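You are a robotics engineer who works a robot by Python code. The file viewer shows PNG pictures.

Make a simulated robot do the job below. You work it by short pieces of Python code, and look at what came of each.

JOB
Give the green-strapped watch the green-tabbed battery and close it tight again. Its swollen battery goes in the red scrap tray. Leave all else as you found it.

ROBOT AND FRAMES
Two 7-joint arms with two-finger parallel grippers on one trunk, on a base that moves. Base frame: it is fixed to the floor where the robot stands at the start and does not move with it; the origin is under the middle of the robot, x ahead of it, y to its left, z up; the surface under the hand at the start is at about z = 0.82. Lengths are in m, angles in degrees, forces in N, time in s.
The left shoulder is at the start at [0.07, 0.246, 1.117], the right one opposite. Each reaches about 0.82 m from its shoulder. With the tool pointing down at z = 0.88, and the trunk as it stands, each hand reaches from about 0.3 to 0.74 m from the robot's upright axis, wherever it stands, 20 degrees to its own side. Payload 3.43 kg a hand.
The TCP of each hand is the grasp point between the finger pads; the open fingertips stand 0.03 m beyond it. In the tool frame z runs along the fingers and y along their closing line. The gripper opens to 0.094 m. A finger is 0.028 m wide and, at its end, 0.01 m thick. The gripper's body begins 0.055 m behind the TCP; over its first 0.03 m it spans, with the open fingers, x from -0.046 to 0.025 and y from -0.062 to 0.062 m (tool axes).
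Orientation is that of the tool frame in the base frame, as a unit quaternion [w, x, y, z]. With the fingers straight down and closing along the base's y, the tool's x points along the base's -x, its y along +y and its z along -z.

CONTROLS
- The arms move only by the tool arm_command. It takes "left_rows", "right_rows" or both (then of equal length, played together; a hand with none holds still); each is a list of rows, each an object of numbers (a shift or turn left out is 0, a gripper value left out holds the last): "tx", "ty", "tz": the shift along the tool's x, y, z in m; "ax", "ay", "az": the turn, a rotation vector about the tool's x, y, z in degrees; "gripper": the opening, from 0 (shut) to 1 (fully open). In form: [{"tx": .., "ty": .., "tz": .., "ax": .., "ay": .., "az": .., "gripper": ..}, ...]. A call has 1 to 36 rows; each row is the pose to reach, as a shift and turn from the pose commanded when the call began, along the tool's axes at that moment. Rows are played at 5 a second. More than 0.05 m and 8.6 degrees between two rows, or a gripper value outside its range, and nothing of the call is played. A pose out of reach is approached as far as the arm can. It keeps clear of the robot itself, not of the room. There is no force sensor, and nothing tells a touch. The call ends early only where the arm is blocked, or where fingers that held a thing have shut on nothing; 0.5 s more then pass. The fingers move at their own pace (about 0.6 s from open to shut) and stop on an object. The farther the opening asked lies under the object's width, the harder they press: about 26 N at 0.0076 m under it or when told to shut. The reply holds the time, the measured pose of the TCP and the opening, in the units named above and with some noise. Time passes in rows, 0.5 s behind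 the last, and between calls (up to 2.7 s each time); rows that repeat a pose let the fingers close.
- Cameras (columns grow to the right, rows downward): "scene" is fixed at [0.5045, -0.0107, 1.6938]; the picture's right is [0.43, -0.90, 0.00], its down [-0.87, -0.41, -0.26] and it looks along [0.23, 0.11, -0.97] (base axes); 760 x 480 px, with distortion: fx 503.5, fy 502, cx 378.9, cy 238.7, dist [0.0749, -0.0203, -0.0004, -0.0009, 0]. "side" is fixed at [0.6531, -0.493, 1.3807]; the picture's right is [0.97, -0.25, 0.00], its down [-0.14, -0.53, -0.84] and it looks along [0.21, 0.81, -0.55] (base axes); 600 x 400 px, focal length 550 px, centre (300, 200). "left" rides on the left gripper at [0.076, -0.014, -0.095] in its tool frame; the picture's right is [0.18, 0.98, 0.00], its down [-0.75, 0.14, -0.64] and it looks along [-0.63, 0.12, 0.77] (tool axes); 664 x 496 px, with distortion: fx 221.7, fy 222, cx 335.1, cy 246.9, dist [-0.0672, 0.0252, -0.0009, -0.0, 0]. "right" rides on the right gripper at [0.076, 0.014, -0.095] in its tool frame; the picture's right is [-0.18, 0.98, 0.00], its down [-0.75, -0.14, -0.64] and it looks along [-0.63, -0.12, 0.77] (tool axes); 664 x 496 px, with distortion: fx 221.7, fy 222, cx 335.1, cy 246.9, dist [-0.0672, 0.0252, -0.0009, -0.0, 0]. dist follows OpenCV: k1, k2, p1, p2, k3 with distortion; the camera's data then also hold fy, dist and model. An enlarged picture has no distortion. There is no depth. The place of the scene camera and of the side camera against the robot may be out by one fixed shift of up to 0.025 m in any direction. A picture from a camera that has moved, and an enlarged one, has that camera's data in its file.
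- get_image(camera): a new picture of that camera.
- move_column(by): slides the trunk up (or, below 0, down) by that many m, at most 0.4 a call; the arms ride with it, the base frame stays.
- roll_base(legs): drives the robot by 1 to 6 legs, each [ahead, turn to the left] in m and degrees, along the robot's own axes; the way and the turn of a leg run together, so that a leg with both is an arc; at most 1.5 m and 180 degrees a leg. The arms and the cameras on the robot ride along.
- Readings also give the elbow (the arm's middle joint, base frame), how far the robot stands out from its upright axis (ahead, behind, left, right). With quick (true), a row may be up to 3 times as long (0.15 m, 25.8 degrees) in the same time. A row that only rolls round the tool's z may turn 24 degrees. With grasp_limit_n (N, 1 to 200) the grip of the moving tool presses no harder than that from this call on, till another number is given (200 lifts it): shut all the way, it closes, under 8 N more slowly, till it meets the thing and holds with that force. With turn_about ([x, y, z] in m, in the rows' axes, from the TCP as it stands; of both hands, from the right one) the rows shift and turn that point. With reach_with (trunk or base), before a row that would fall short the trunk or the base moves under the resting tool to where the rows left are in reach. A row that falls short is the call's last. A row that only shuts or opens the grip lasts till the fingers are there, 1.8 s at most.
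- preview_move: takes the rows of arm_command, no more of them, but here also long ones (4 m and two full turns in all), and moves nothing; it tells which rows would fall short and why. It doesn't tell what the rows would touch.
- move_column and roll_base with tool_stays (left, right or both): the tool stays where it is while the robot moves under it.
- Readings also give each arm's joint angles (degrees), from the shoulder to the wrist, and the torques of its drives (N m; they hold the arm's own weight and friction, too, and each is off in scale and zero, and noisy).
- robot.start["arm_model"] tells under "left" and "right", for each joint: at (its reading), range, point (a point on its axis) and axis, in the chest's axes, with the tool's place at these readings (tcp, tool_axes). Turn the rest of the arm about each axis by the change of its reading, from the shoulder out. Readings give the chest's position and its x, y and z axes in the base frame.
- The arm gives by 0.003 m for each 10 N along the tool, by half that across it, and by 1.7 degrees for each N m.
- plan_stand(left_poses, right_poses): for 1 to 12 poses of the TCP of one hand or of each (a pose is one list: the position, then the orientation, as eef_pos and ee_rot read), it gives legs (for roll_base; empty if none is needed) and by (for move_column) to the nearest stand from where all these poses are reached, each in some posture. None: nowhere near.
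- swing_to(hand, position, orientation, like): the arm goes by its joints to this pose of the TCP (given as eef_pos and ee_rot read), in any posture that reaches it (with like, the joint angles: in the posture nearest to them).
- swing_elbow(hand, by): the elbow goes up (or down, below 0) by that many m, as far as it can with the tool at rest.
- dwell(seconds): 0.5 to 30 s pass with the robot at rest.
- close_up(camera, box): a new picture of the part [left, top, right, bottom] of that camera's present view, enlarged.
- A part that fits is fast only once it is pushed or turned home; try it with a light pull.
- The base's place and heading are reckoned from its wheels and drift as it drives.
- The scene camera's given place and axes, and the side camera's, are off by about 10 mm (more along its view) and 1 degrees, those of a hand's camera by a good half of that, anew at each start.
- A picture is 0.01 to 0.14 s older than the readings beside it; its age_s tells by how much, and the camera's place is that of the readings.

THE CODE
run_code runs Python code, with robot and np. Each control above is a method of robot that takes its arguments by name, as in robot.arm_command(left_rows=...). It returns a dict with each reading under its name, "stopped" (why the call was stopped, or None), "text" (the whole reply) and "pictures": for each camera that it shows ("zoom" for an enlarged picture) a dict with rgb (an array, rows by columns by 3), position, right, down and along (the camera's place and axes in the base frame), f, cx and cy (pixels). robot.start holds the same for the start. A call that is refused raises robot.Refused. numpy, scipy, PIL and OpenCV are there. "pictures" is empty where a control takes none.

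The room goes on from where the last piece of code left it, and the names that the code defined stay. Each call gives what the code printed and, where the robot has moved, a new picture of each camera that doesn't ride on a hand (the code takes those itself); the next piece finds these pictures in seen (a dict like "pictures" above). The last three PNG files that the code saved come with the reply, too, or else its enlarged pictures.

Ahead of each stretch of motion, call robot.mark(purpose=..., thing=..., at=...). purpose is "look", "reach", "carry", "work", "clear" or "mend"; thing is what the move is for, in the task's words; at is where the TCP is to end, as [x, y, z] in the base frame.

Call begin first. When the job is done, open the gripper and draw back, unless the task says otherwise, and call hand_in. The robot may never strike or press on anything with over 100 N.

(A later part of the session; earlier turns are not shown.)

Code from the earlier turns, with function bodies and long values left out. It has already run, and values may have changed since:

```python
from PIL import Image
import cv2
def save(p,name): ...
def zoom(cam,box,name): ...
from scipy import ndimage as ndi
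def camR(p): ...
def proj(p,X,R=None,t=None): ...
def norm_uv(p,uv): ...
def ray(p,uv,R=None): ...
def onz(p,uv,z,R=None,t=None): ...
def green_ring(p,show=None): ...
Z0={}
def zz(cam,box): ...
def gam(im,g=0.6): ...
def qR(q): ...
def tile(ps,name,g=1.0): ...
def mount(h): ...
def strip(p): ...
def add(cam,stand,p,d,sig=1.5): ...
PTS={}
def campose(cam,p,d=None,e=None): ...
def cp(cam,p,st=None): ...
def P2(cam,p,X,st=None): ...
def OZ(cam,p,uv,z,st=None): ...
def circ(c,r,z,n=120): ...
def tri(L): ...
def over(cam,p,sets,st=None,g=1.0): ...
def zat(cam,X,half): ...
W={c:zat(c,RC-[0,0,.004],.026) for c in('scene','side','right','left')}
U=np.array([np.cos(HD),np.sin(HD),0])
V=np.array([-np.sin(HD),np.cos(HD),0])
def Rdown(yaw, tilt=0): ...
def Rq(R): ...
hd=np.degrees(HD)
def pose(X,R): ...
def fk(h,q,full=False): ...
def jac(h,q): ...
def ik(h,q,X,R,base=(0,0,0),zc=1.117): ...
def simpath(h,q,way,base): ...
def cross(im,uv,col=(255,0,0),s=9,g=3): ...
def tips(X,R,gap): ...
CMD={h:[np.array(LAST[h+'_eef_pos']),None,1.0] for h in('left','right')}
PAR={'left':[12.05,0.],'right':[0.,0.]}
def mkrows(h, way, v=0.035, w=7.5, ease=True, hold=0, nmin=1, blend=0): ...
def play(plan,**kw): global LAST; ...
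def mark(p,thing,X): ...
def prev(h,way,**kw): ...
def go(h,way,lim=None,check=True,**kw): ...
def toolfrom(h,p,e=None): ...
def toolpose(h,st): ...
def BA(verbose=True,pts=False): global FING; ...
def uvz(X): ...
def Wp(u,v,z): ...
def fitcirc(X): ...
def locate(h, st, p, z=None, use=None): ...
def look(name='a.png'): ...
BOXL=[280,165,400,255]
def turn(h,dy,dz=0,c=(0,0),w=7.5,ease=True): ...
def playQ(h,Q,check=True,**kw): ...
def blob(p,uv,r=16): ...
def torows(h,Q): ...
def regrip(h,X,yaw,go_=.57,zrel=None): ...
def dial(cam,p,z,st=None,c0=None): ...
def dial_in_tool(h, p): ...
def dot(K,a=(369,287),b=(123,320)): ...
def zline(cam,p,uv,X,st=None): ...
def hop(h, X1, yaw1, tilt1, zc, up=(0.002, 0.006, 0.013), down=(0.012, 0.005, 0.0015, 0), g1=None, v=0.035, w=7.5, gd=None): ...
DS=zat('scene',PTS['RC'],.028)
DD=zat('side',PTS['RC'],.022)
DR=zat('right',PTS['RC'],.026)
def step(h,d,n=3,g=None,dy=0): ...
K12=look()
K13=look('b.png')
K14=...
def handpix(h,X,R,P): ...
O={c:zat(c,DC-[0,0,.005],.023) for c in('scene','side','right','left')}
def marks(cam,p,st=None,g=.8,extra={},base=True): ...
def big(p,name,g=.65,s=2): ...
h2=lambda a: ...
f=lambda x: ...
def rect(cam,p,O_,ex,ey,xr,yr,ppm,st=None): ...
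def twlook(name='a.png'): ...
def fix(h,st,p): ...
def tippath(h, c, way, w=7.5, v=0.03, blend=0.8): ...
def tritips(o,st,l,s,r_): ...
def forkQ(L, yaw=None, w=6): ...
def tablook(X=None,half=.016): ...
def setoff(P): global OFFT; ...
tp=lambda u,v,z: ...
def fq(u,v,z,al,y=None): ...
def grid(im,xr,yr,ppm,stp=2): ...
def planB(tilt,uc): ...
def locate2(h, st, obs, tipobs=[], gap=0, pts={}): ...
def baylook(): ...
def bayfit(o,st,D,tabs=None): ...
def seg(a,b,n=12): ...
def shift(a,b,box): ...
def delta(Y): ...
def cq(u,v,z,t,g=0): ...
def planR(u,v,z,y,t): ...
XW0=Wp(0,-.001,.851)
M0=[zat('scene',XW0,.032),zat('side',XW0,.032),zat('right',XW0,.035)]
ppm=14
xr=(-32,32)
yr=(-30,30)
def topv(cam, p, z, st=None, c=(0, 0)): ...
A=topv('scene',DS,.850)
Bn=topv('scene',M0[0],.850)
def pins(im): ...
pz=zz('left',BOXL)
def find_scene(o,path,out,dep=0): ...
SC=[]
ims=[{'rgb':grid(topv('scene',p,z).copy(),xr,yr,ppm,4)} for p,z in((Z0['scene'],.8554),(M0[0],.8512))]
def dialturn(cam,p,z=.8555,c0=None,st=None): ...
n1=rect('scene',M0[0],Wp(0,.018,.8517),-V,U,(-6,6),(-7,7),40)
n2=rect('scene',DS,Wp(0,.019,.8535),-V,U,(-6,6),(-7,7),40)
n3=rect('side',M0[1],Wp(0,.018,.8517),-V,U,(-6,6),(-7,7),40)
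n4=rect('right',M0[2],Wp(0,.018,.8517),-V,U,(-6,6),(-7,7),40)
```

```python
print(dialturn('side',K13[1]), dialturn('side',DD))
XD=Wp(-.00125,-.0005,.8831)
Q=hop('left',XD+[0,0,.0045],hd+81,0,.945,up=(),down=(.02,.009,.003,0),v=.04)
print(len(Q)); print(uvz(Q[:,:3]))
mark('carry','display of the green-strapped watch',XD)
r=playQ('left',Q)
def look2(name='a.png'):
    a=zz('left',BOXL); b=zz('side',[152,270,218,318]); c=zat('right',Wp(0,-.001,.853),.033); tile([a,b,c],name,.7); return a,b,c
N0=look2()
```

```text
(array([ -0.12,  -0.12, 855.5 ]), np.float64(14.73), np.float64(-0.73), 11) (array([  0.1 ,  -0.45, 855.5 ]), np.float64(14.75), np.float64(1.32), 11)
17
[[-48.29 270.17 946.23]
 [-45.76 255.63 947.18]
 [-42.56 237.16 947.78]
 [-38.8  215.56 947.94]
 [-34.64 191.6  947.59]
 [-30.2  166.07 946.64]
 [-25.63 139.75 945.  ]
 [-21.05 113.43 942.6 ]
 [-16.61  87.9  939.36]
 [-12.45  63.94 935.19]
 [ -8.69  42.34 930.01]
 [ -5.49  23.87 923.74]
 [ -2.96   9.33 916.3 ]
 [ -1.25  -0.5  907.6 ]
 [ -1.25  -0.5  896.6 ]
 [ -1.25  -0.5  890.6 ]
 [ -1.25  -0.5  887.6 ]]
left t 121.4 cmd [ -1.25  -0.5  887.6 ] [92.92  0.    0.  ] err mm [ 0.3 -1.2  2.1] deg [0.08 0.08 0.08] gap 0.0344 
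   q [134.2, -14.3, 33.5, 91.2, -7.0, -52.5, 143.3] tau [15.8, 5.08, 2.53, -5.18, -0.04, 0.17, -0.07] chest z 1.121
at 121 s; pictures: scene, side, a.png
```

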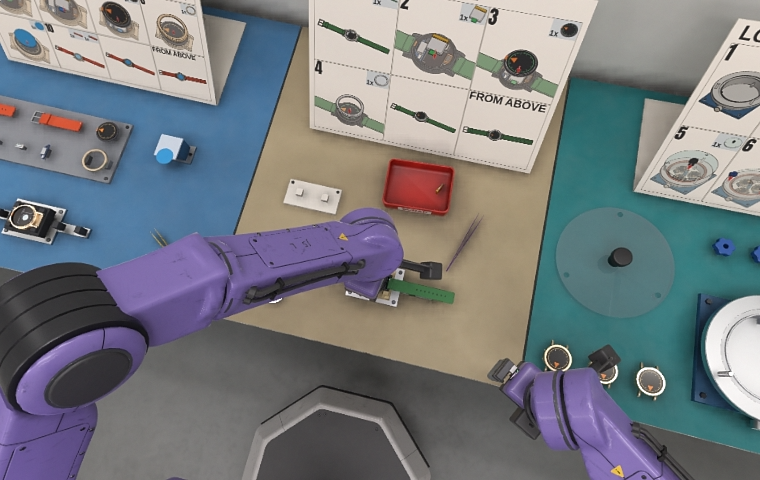

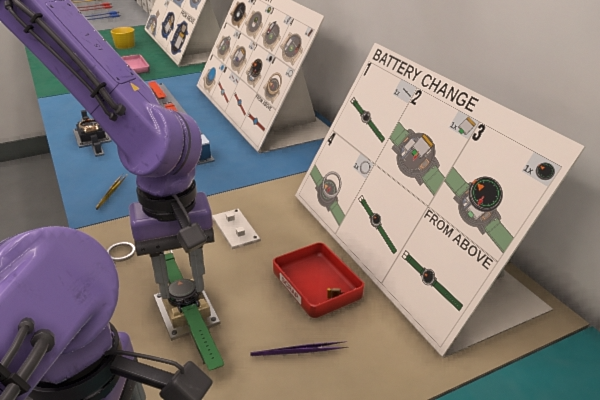

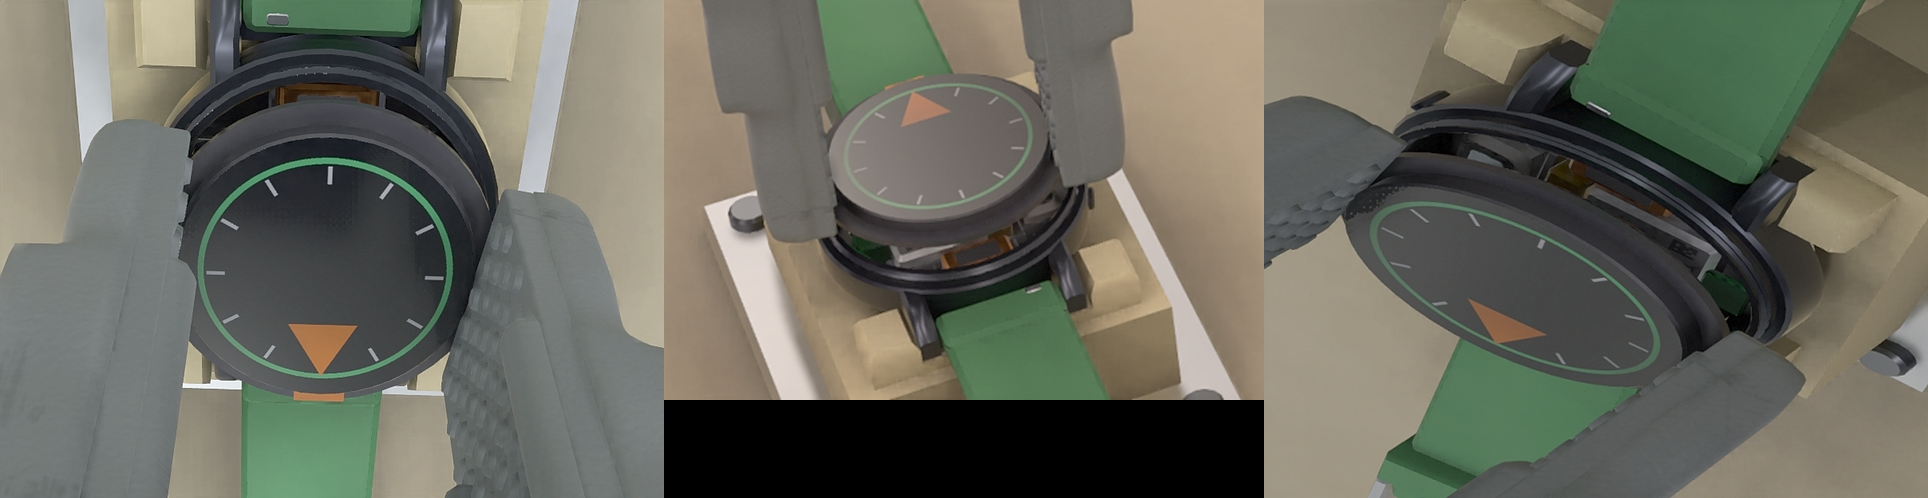

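```python
pf=zz('left',[230,110,450,275]); ps=zat('scene',XW0,.04)
tile([marks('left',pf),ps],'a.png',.9)
for z in(.8595,.860,.8605,.861,.8615): print(z,dialturn('side',N0[1],z), dialturn('left',N0[0],z))
Image.fromarray(gam(np.vstack([cv2.resize(p['rgb'][0:140,60:600],None,fx=3,fy=3,interpolation=cv2.INTER_CUBIC) for p in(K13[0],N0[0])]),.7)).save('b.png')
```

```text
left FL [225.7 368.5]; left FR [204.8  85.2]; left NL [404.8 374.7]; left NR [447.7  94.6]; left bFL [221.4 378.2]; left bFR [204.4 145.6]; left bNL [410.  384.9]; left bNR [446.9 154.5]; left cL [331.6 308.6]; left cR [336.7 280.7]; left chip [363.1 340.9]; left mFL [309.3 249.2]; left mFR [309.9 235.1]; left mNL [340.2 250.4]; left mNR [341.4 236.3]; left nF [304.8 370.7]; left nN [332.5 371.5]; left ogFL [294.2 322.3]; left ogFR [295.6 263.2]; left ogNL [306.4 322.4]; left ogNR [308.5 263.5]; left otNL [393.2 310.1]; left otNR [396.5 284.1]; left shFL [294.4 358.1]; left shFR [294.7 336.2]; left shNL [345.  359.7]; left shNR [345.8 337.4]; left spk [268.9 292.2]; left stub [375.6 313.1]; 
0.8595 (array([ -0.13,   0.56, 859.5 ]), np.float64(14.75), np.float64(0.33), 11) (array([ -0.74,  -2.16, 859.5 ]), np.float64(14.67), np.float64(0.34), 11)
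0.86 (array([ -0.23,  -0.01, 860.  ]), np.float64(14.74), np.float64(0.33), 11) (array([ -0.72,  -2.47, 860.  ]), np.float64(14.61), np.float64(0.34), 11)
0.8605 (array([ -0.34,  -0.58, 860.5 ]), np.float64(14.73), np.float64(0.33), 11) (array([ -0.7 ,  -2.77, 860.5 ]), np.float64(14.55), np.float64(0.34), 11)
0.861 (array([ -0.44,  -1.14, 861.  ]), np.float64(14.71), np.float64(0.33), 11) (array([ -0.68,  -3.08, 861.  ]), np.float64(14.49), np.float64(0.34), 11)
0.8615 (array([ -0.55,  -1.71, 861.5 ]), np.float64(14.7), np.float64(0.33), 11) (array([ -0.66,  -3.39, 861.5 ]), np.float64(14.43), np.float64(0.34), 11)
at 121 s; pictures: a.png, b.png
```

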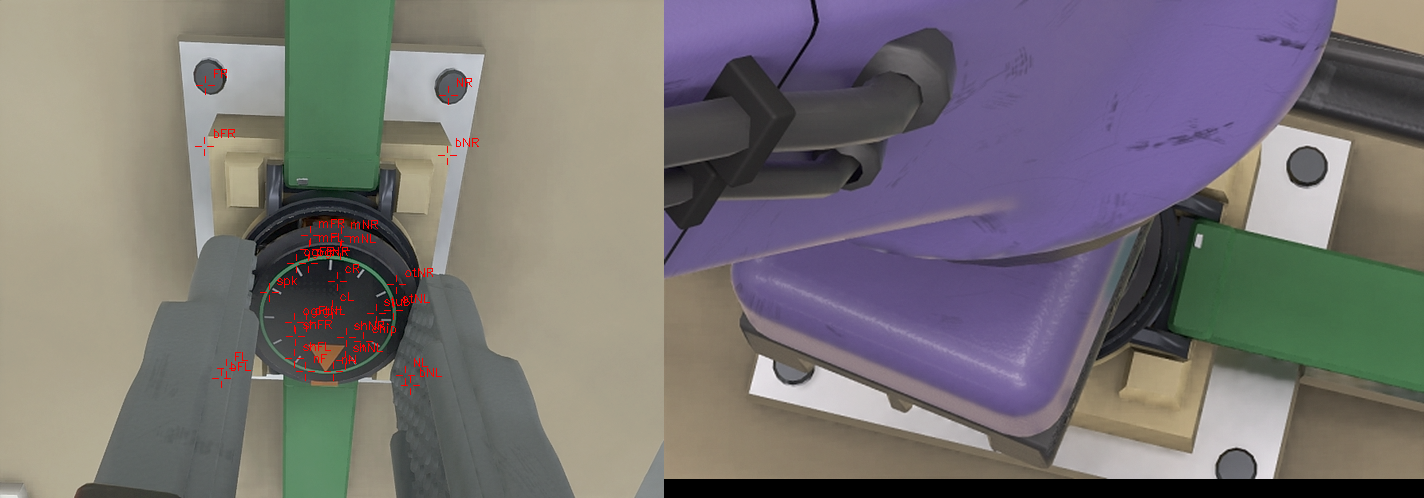

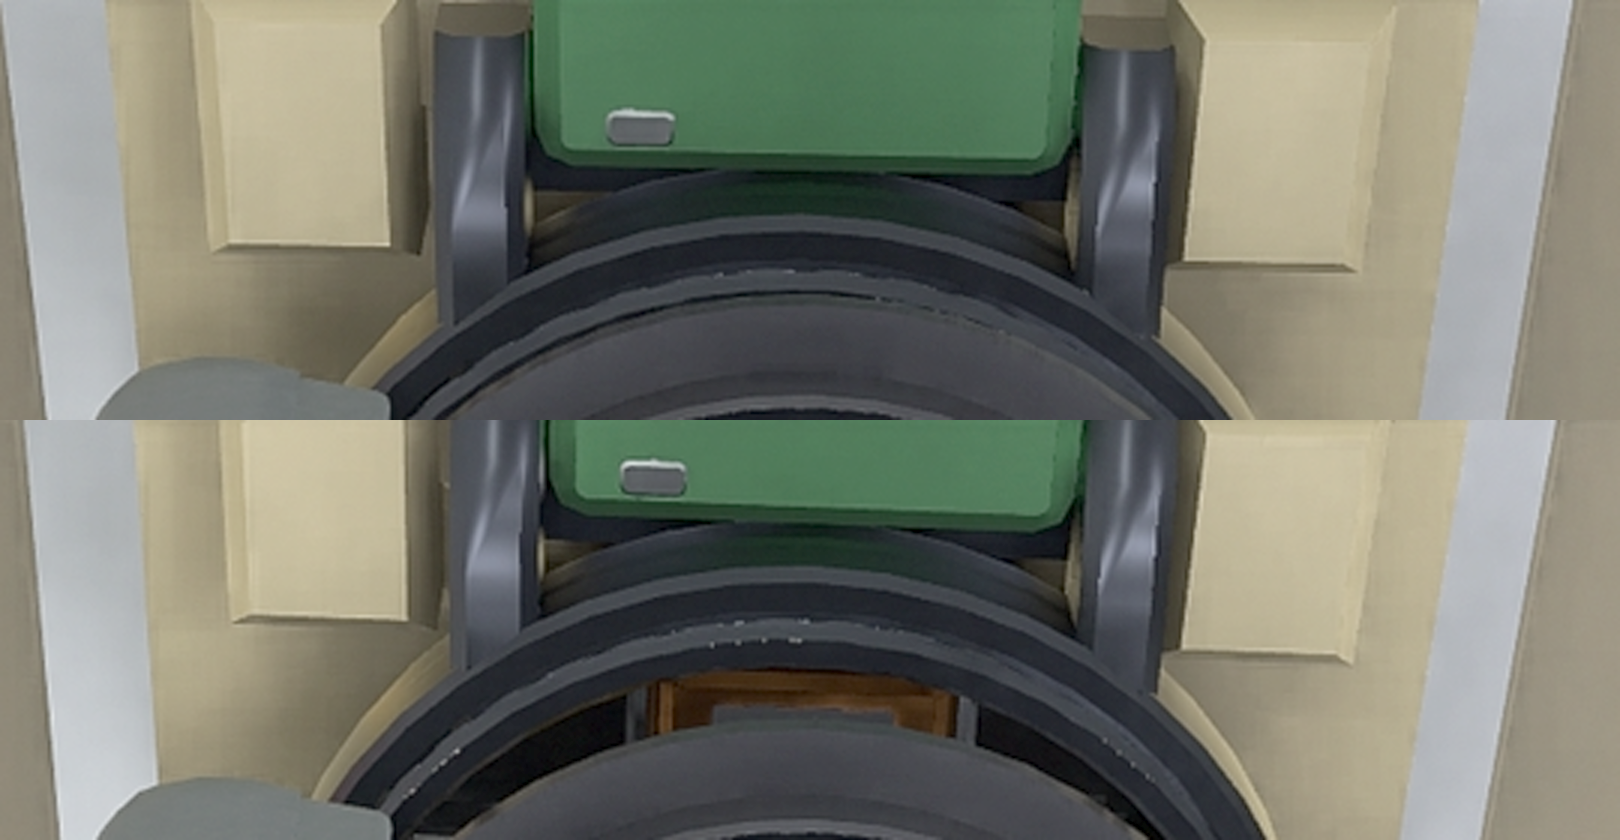

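```python
pr_=zz('right',[0,190,150,302]); 
big(pf,'a.png',.8); big(marks('right',pr_,base=False,extra={k:PTS[k] for k in('NL','NR','FL','FR','bNL','bNR','bFL','bFR')}),'b.png',.9); big(ps,'c.png',.6)
```

```text
right NL [421.9 314.5]; right NR [523.  169.6]; right FL [178.2 192.7]; right FR [252.   11.3]; right bNL [375.8 337.5]; right bNR [453.9 219.9]; right bFL [121.2 215. ]; right bFR [177.   69.2];
at 121 s; pictures: a.png, b.png, c.png
```

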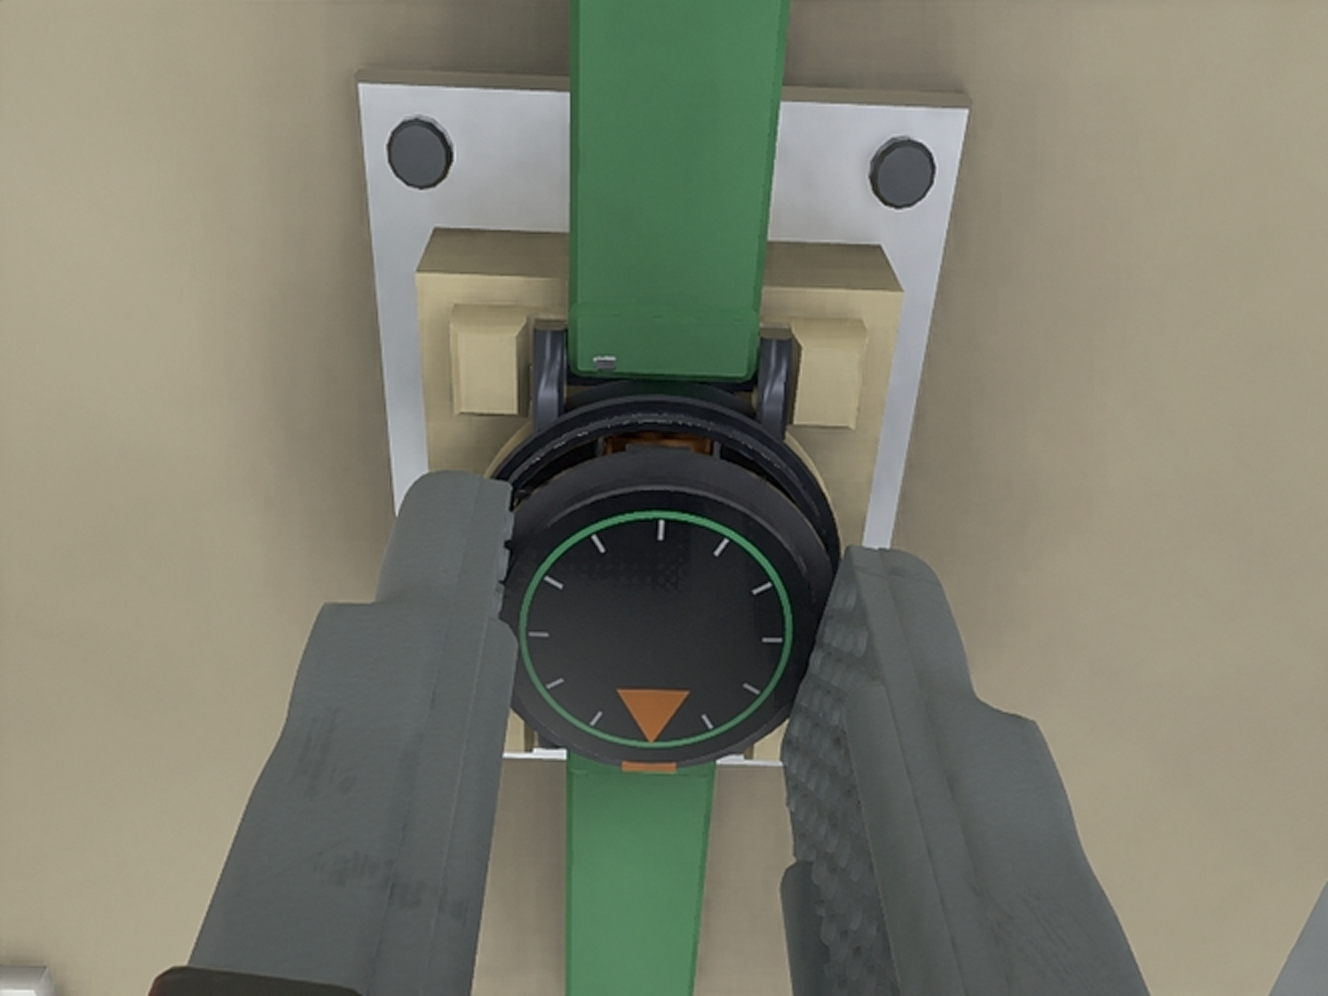

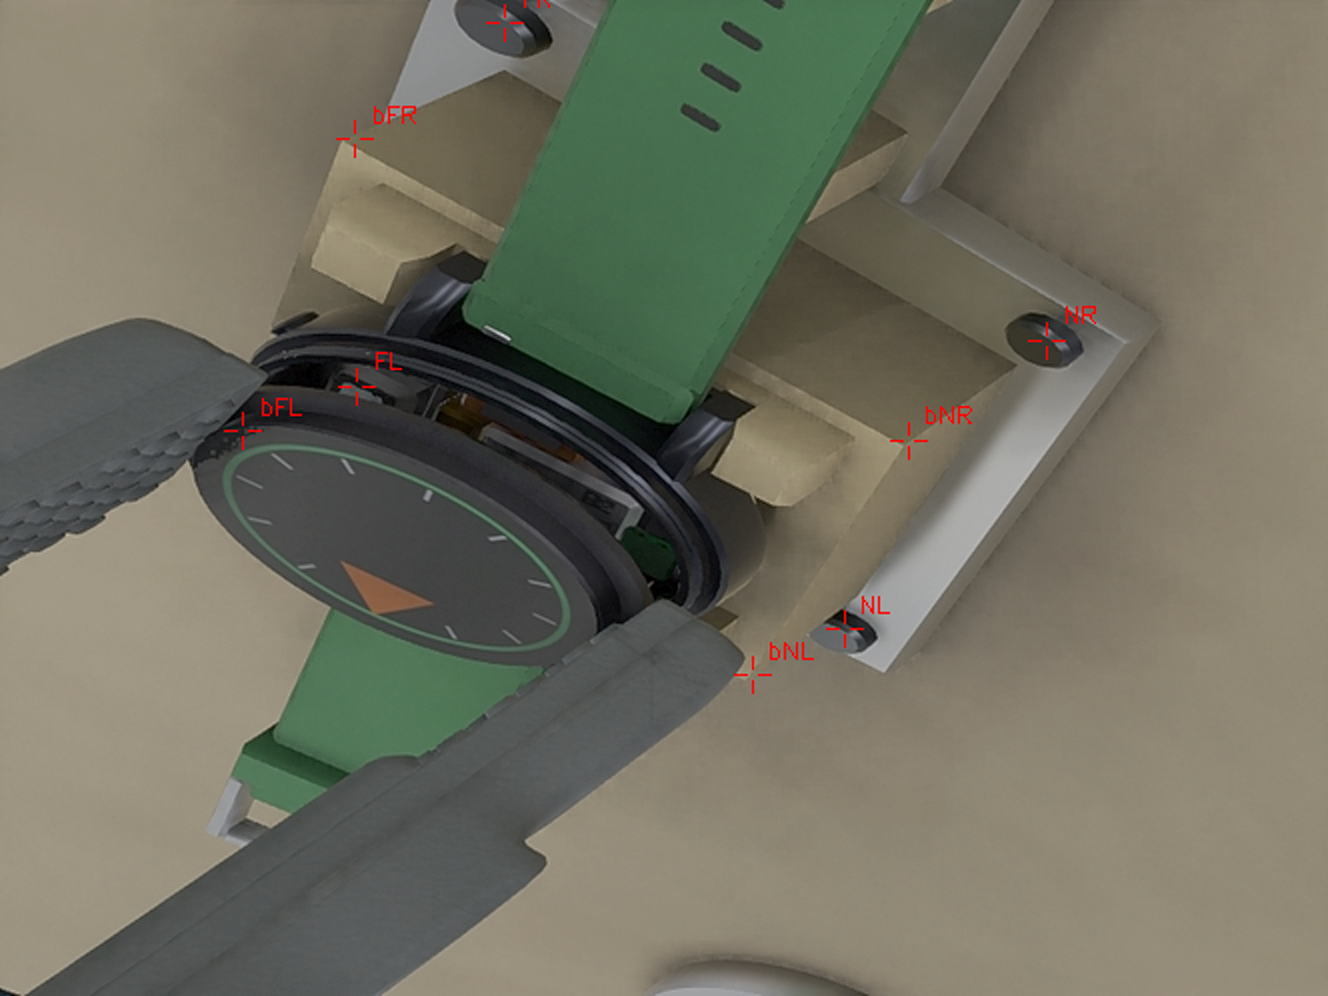

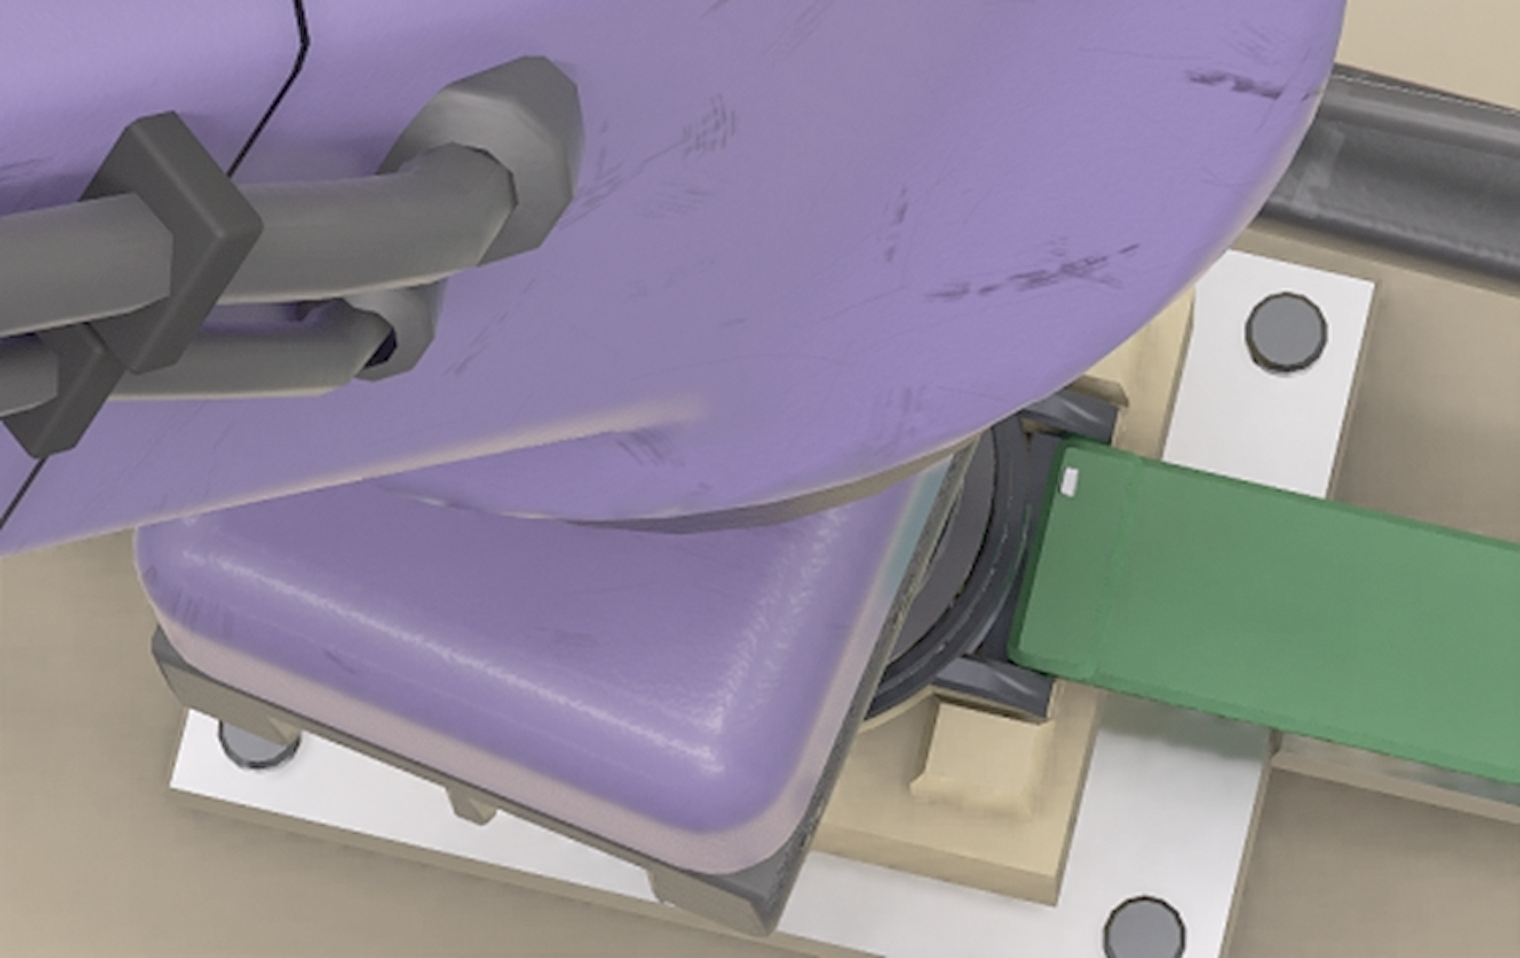

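```python
Xt,Rt=locate2('left','d0',[(pf,{'FR':h2((420,155)),'NR':h2((902.5,174.5)),'bFR':h2((417,271)),'bNR':h2((903,292))})])
print('dial by left',uvz(Xt+Rt@np.array([-.5,.05,28.55])/1000))
xr2=(8,28); yr2=(-18,8); pp=30
def edge(p,z): return {'rgb':grid(rect('scene',p,Wp(0,0,z),-V,U,xr2,yr2,pp).copy(),xr2,yr2,pp,1)}
tile([edge(DS,.8555),edge(ps,.8603),edge(M0[0],.8517)],'a.png',.55)
```

```text
res [-0.6 -0.3  0.4 -0.5  0.3  1.  -0.2  0.   0.2 -0.1  0.2  0.3  1.   0.9]
dial by left [[  0.03  -0.33 859.99]]
at 121 s; pictures: a.png
```

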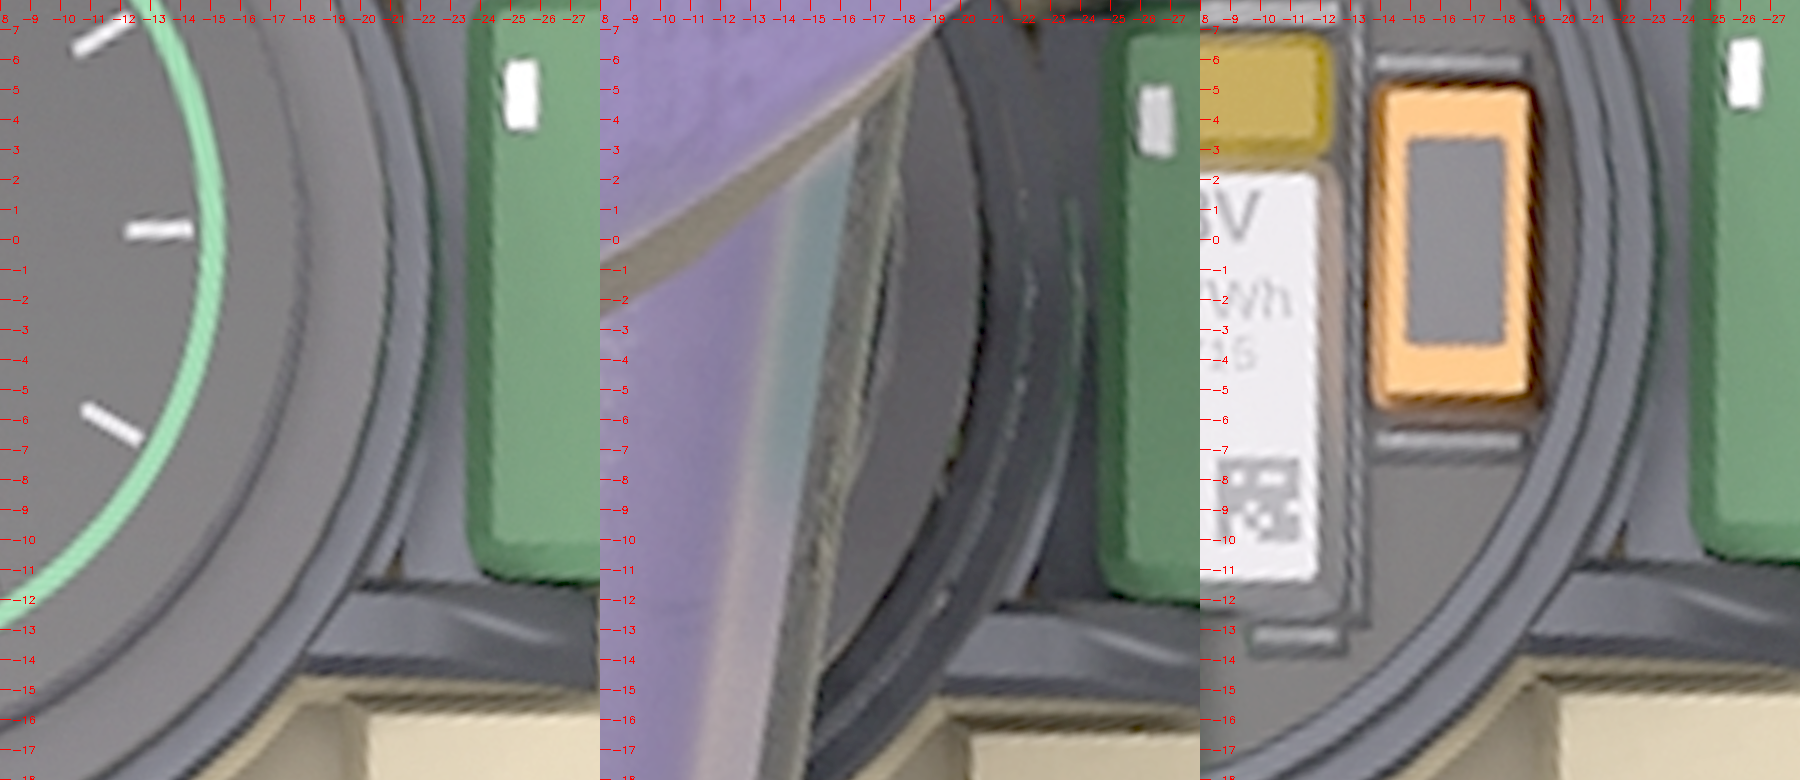

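```python
XD=XD+U*.0005-V*.0012
mark('carry','display of the green-strapped watch',XD)
r=playQ('left',step('left',U*.0005-V*.0012+[0,0,-.0017],3))
N1=look2(); ps1=zat('scene',XW0,.04)
for z in(.858,.8585,.859): print(z,dialturn('side',N1[1],z))
tile([edge(DS,.8555),edge(ps1,.8585)],'b.png',.55)
```

```text
left t 122.2 cmd [ -0.75  -1.7  885.9 ] [92.92  0.    0.  ] err mm [ 0.6 -0.3  1.8] deg [0.   0.   0.08] gap 0.0344 
   q [133.9, -14.6, 33.4, 90.9, -7.0, -52.4, 143.3] tau [15.96, 5.67, 3.12, -5.26, 0.13, 0.02, -0.03] chest z 1.121
0.858 (array([  0.12,  -1.12, 858.  ]), np.float64(14.74), np.float64(0.33), 11)
0.8585 (array([  0.02,  -1.68, 858.5 ]), np.float64(14.73), np.float64(0.33), 11)
0.859 (array([ -0.09,  -2.25, 859.  ]), np.float64(14.71), np.float64(0.33), 11)
at 122 s; pictures: scene, side, a.png, b.png
```

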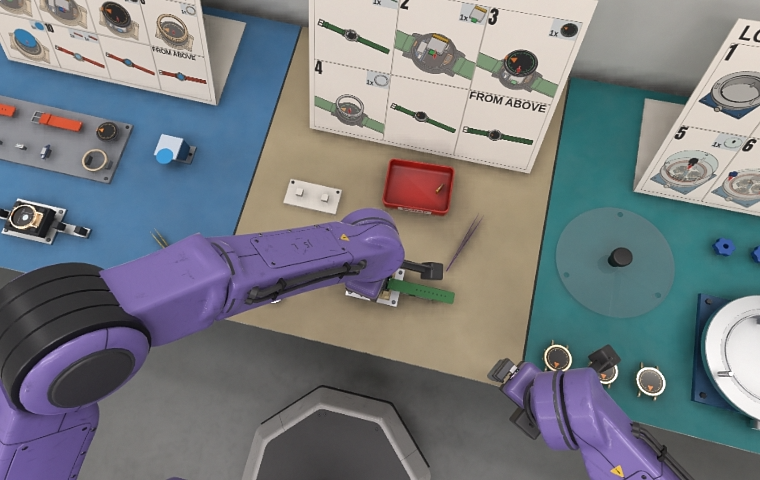

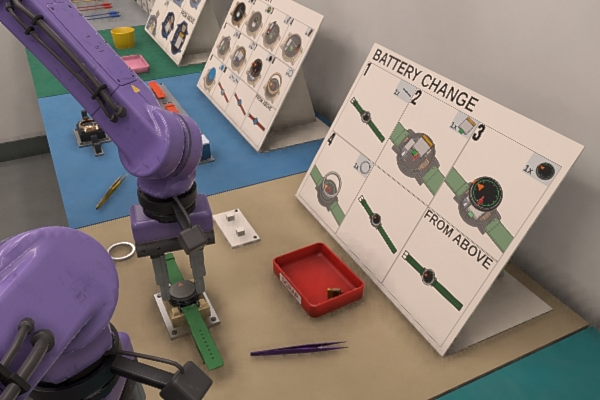

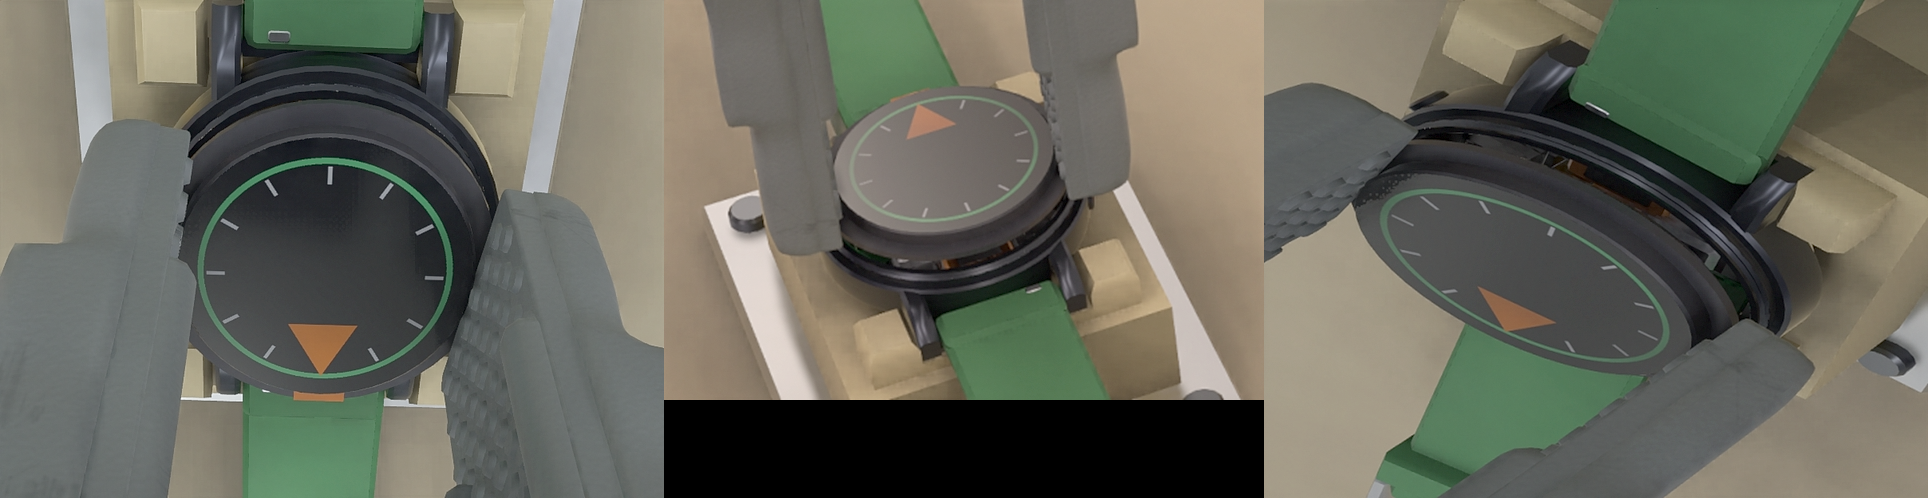

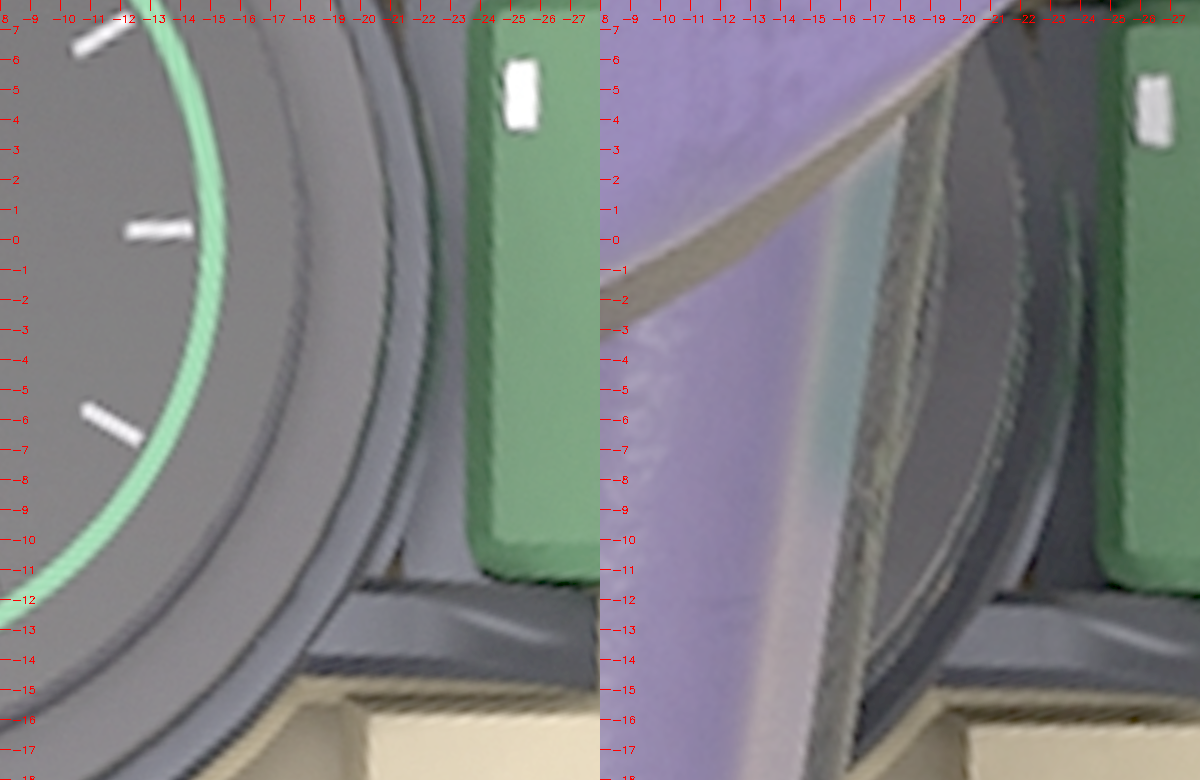

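```python
d=U*.00015+V*.0001+[0,0,-.0038]
mark('work','display of the green-strapped watch',CMD['left'][0]+d)
r=playQ('left',step('left',d,4))
N2=look2(); ps2=zat('scene',XW0,.04)
for z in(.855,.8555,.856): print(z,dialturn('side',N2[1],z))
print(dial_in_tool('left',N2[0]))
tile([edge(DS,.8555),edge(ps2,.8555)],'b.png',.55)
Image.fromarray(gam(np.vstack([cv2.resize(p['rgb'][0:180,60:600],None,fx=3,fy=3,interpolation=cv2.INTER_CUBIC) for p in(K13[0],N2[0])]),.6)).save('c.png')
```

```text
left t 123.0 cmd [ -0.6  -1.6 882.1] [92.92  0.    0.  ] err mm [ 0.2 -0.3  2.7] deg [0.   0.   0.08] gap 0.0344 
   q [133.6, -14.8, 33.2, 90.7, -7.1, -52.0, 143.2] tau [15.16, 5.09, 2.84, -5.01, 0.09, 0.21, -0.05] chest z 1.121
0.855 (array([  0.51,  -1.16, 855.  ]), np.float64(14.74), np.float64(0.35), 11)
0.8555 (array([  0.41,  -1.73, 855.5 ]), np.float64(14.73), np.float64(0.35), 11)
0.856 (array([  0.3 ,  -2.29, 856.  ]), np.float64(14.72), np.float64(0.35), 11)
(array([-0.51,  0.03, 28.36]), np.float64(0.47), 12, np.float64(0.14))
at 123 s; pictures: scene, side, a.png, b.png, c.png
```

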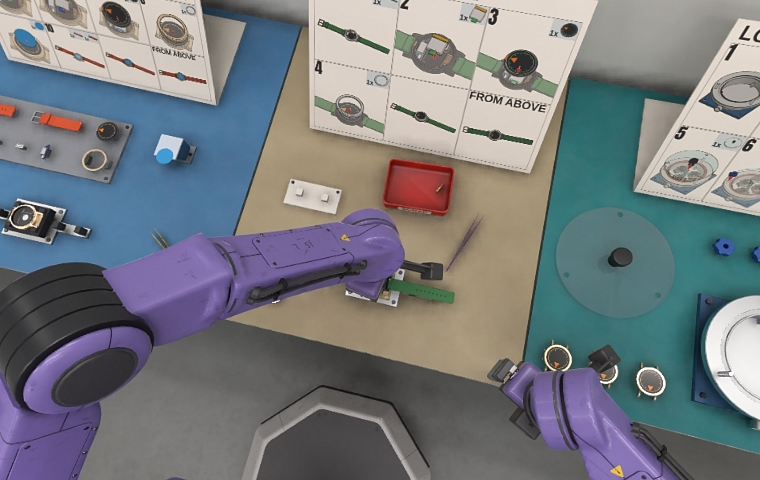

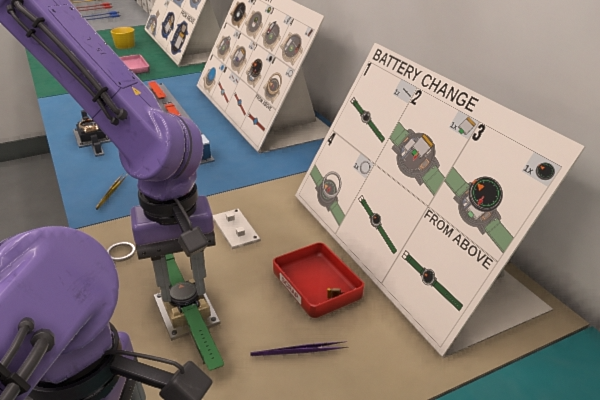

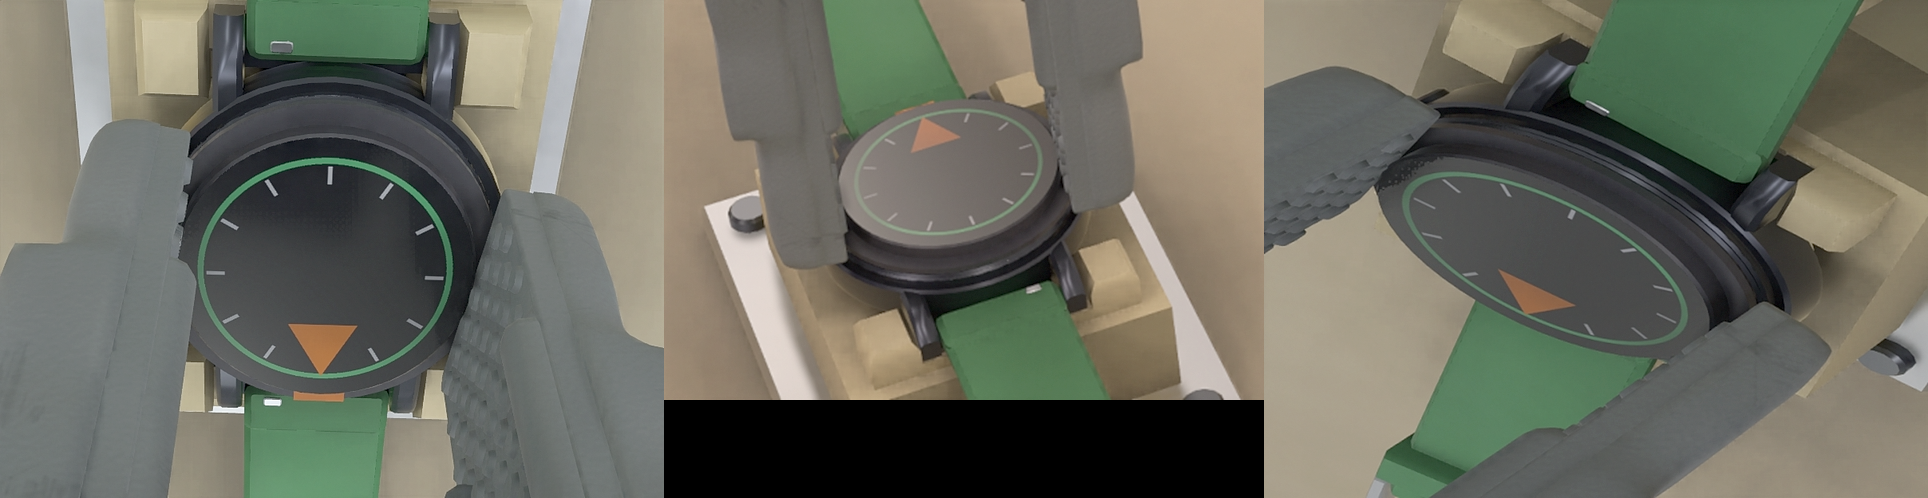

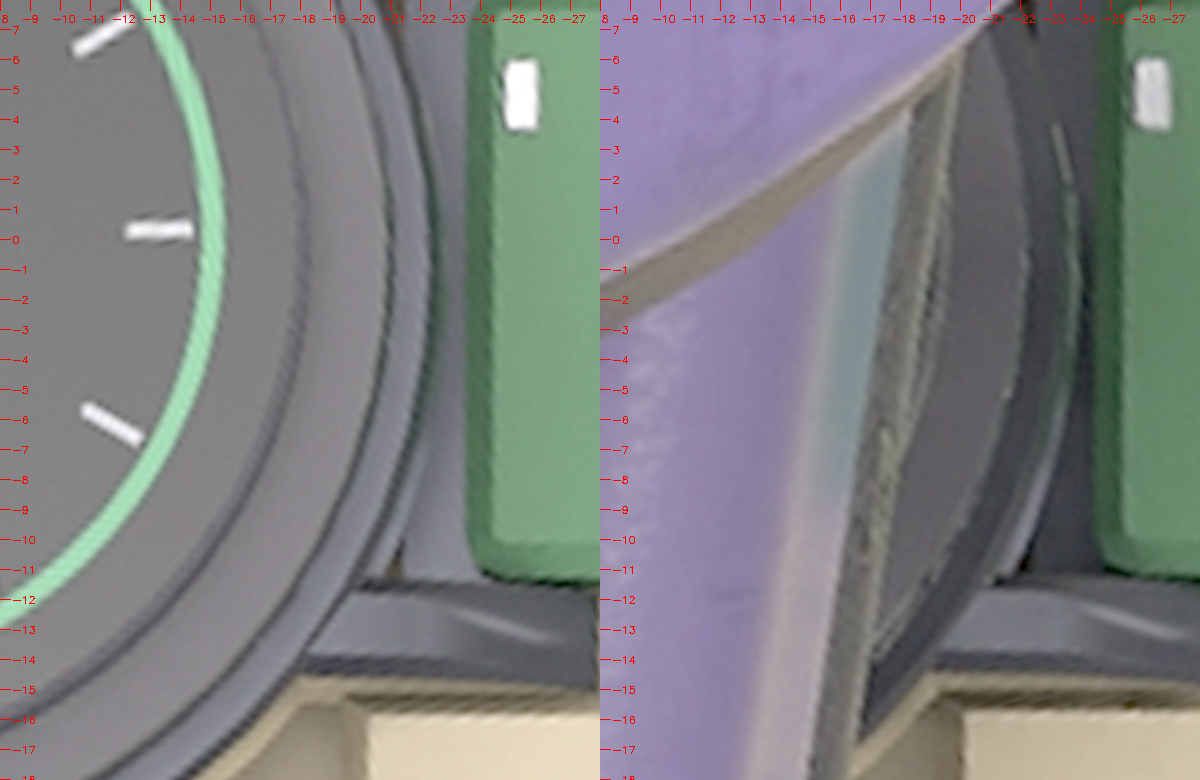

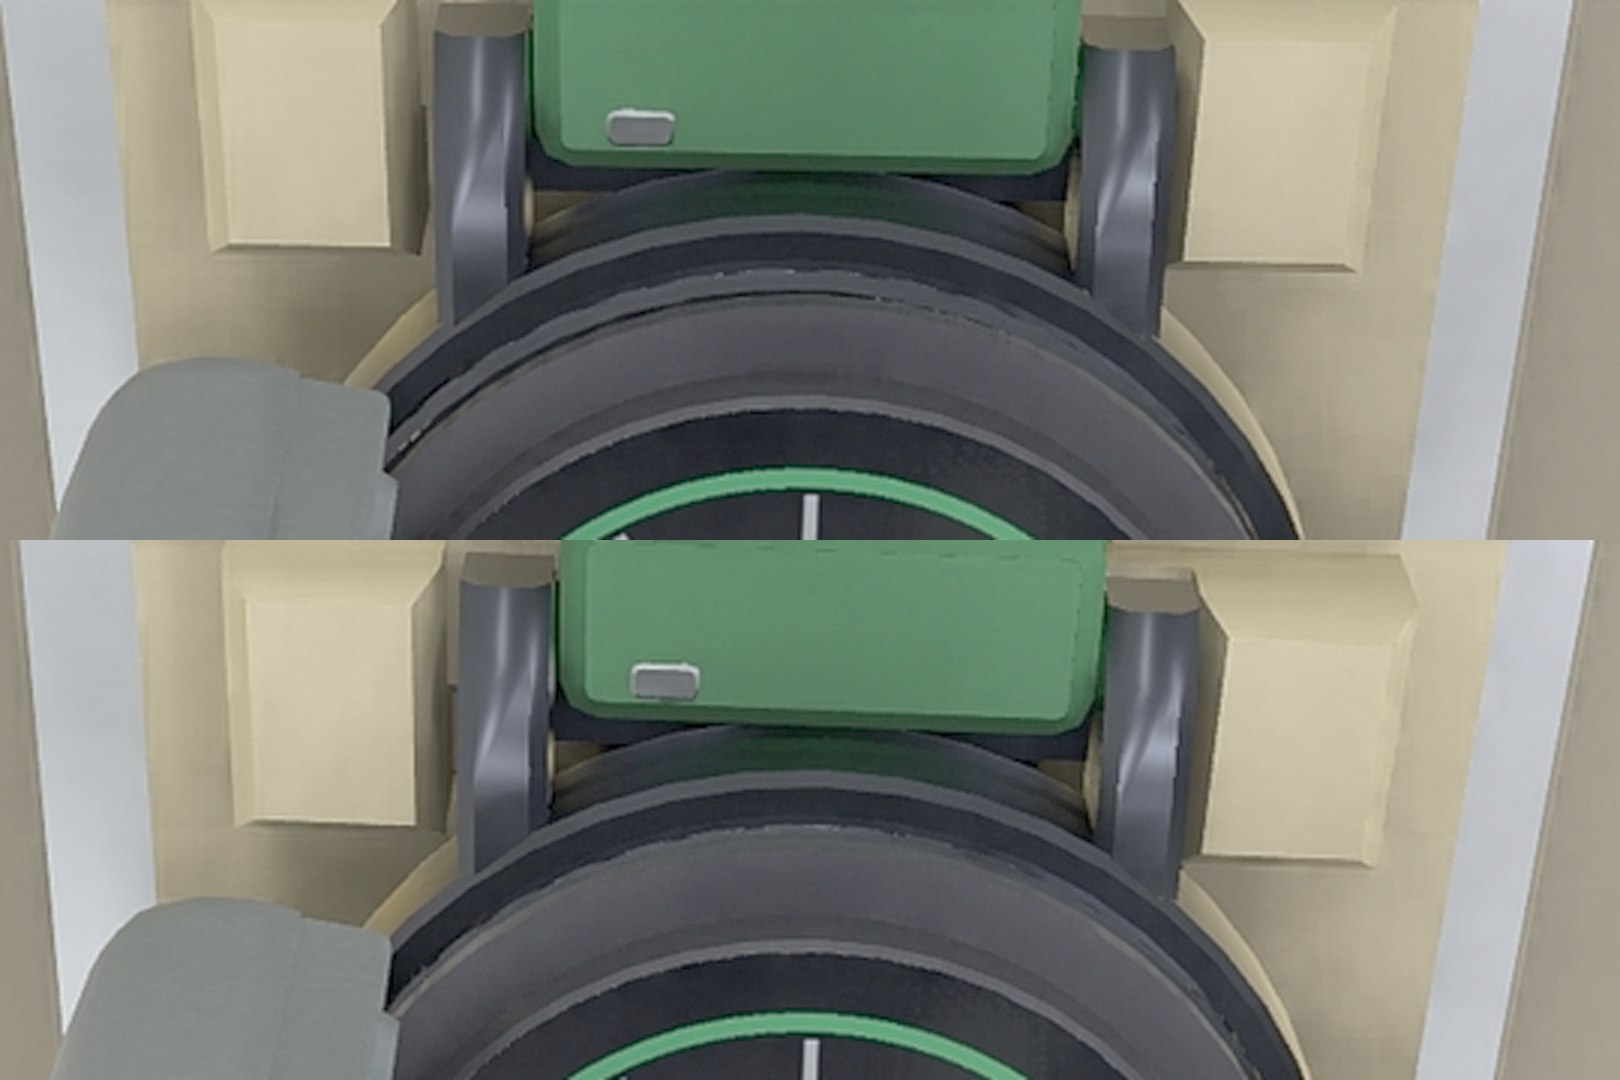

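```python
h='left'; X0=CMD[h][0].copy(); y0=PAR[h][0]
XG=Wp(-.055,.17,.8492)
Q0=[np.r_[X0+[0,0,.0008],y0,0,0],np.r_[X0+[0,0,.0012],y0,0,.5]]
sv=[a.copy() if hasattr(a,'copy') else a for a in CMD[h]]
CMD[h][0]=X0+[0,0,.0012]; CMD[h][2]=.58
Q1=hop(h,XG,y0,0,.905,up=(.002,.007,.015),down=(.02,.009,.003,0),v=.035)
CMD[h]=sv
Q0=[np.r_[X0+[0,0,.0009],y0,0,0],np.r_[X0+[0,0,.0009],y0,0,.58]]
print(uvz(Q1[:,:3]))
mark('clear','display of the green-strapped watch',X0+[0,0,.0009])
r=playQ(h,Q0)
mark('reach','bezel of the green-strapped watch',XG)
r=playQ(h,Q1,grasp_limit_n=200)
a=zz('left',BOXL); b=zat('side',Wp(-.0546,.1692,.823),.035)
tile([a,b],'a.png',.8)
M1=[zat('scene',XW0,.03),zz('side',[152,270,218,318]),zat('right',XW0,.033)]
tile(M1[:2],'b.png',.6)
for z in(.855,.8555): print(z,dialturn('scene',M1[0],z),dialturn('side',M1[1],z))
```

```text
[[ -0.6   -1.6  885.3 ]
 [ -0.6   -1.6  890.3 ]
 [ -0.6   -1.6  898.3 ]
 [ -5.33  13.31 903.28]
 [-13.1   37.82 906.06]
 [-22.7   68.1  906.14]
 [-32.9  100.3  903.  ]
 [-42.5  130.58 896.13]
 [-50.27 155.09 885.04]
 [-55.   170.   869.2 ]
 [-55.   170.   858.2 ]
 [-55.   170.   852.2 ]
 [-55.   170.   849.2 ]]
left t 123.7 cmd [ -0.6  -1.6 883. ] [92.92  0.    0.58] err mm [ 0.3 -0.5  1.5] deg [0.16 0.   0.08] gap 0.0544 
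   q [133.6, -14.9, 33.2, 90.7, -7.1, -52.0, 143.2] tau [16.92, 5.84, 3.43, -4.94, 0.05, 0.06, -0.06] chest z 1.1209
left t 126.7 cmd [-55.  170.  849.2] [92.92  0.    0.58] err mm [ 0.9 -1.6  0.9] deg [0.   0.   0.08] gap 0.0547 
   q [141.4, 1.3, 18.5, 120.4, -22.3, -29.8, 129.8] tau [14.29, 1.16, 2.41, -3.55, -0.03, 0.11, -0.09] chest z 1.1208
0.855 (array([  0.79,  -1.58, 855.  ]), np.float64(14.76), np.float64(0.21), 11) (array([  0.73,  -1.17, 855.  ]), np.float64(14.77), np.float64(0.26), 11)
0.8555 (array([  0.7 ,  -1.61, 855.5 ]), np.float64(14.75), np.float64(0.21), 11) (array([  0.62,  -1.73, 855.5 ]), np.float64(14.76), np.float64(0.26), 11)
at 127 s; pictures: scene, side, a.png, b.png
```

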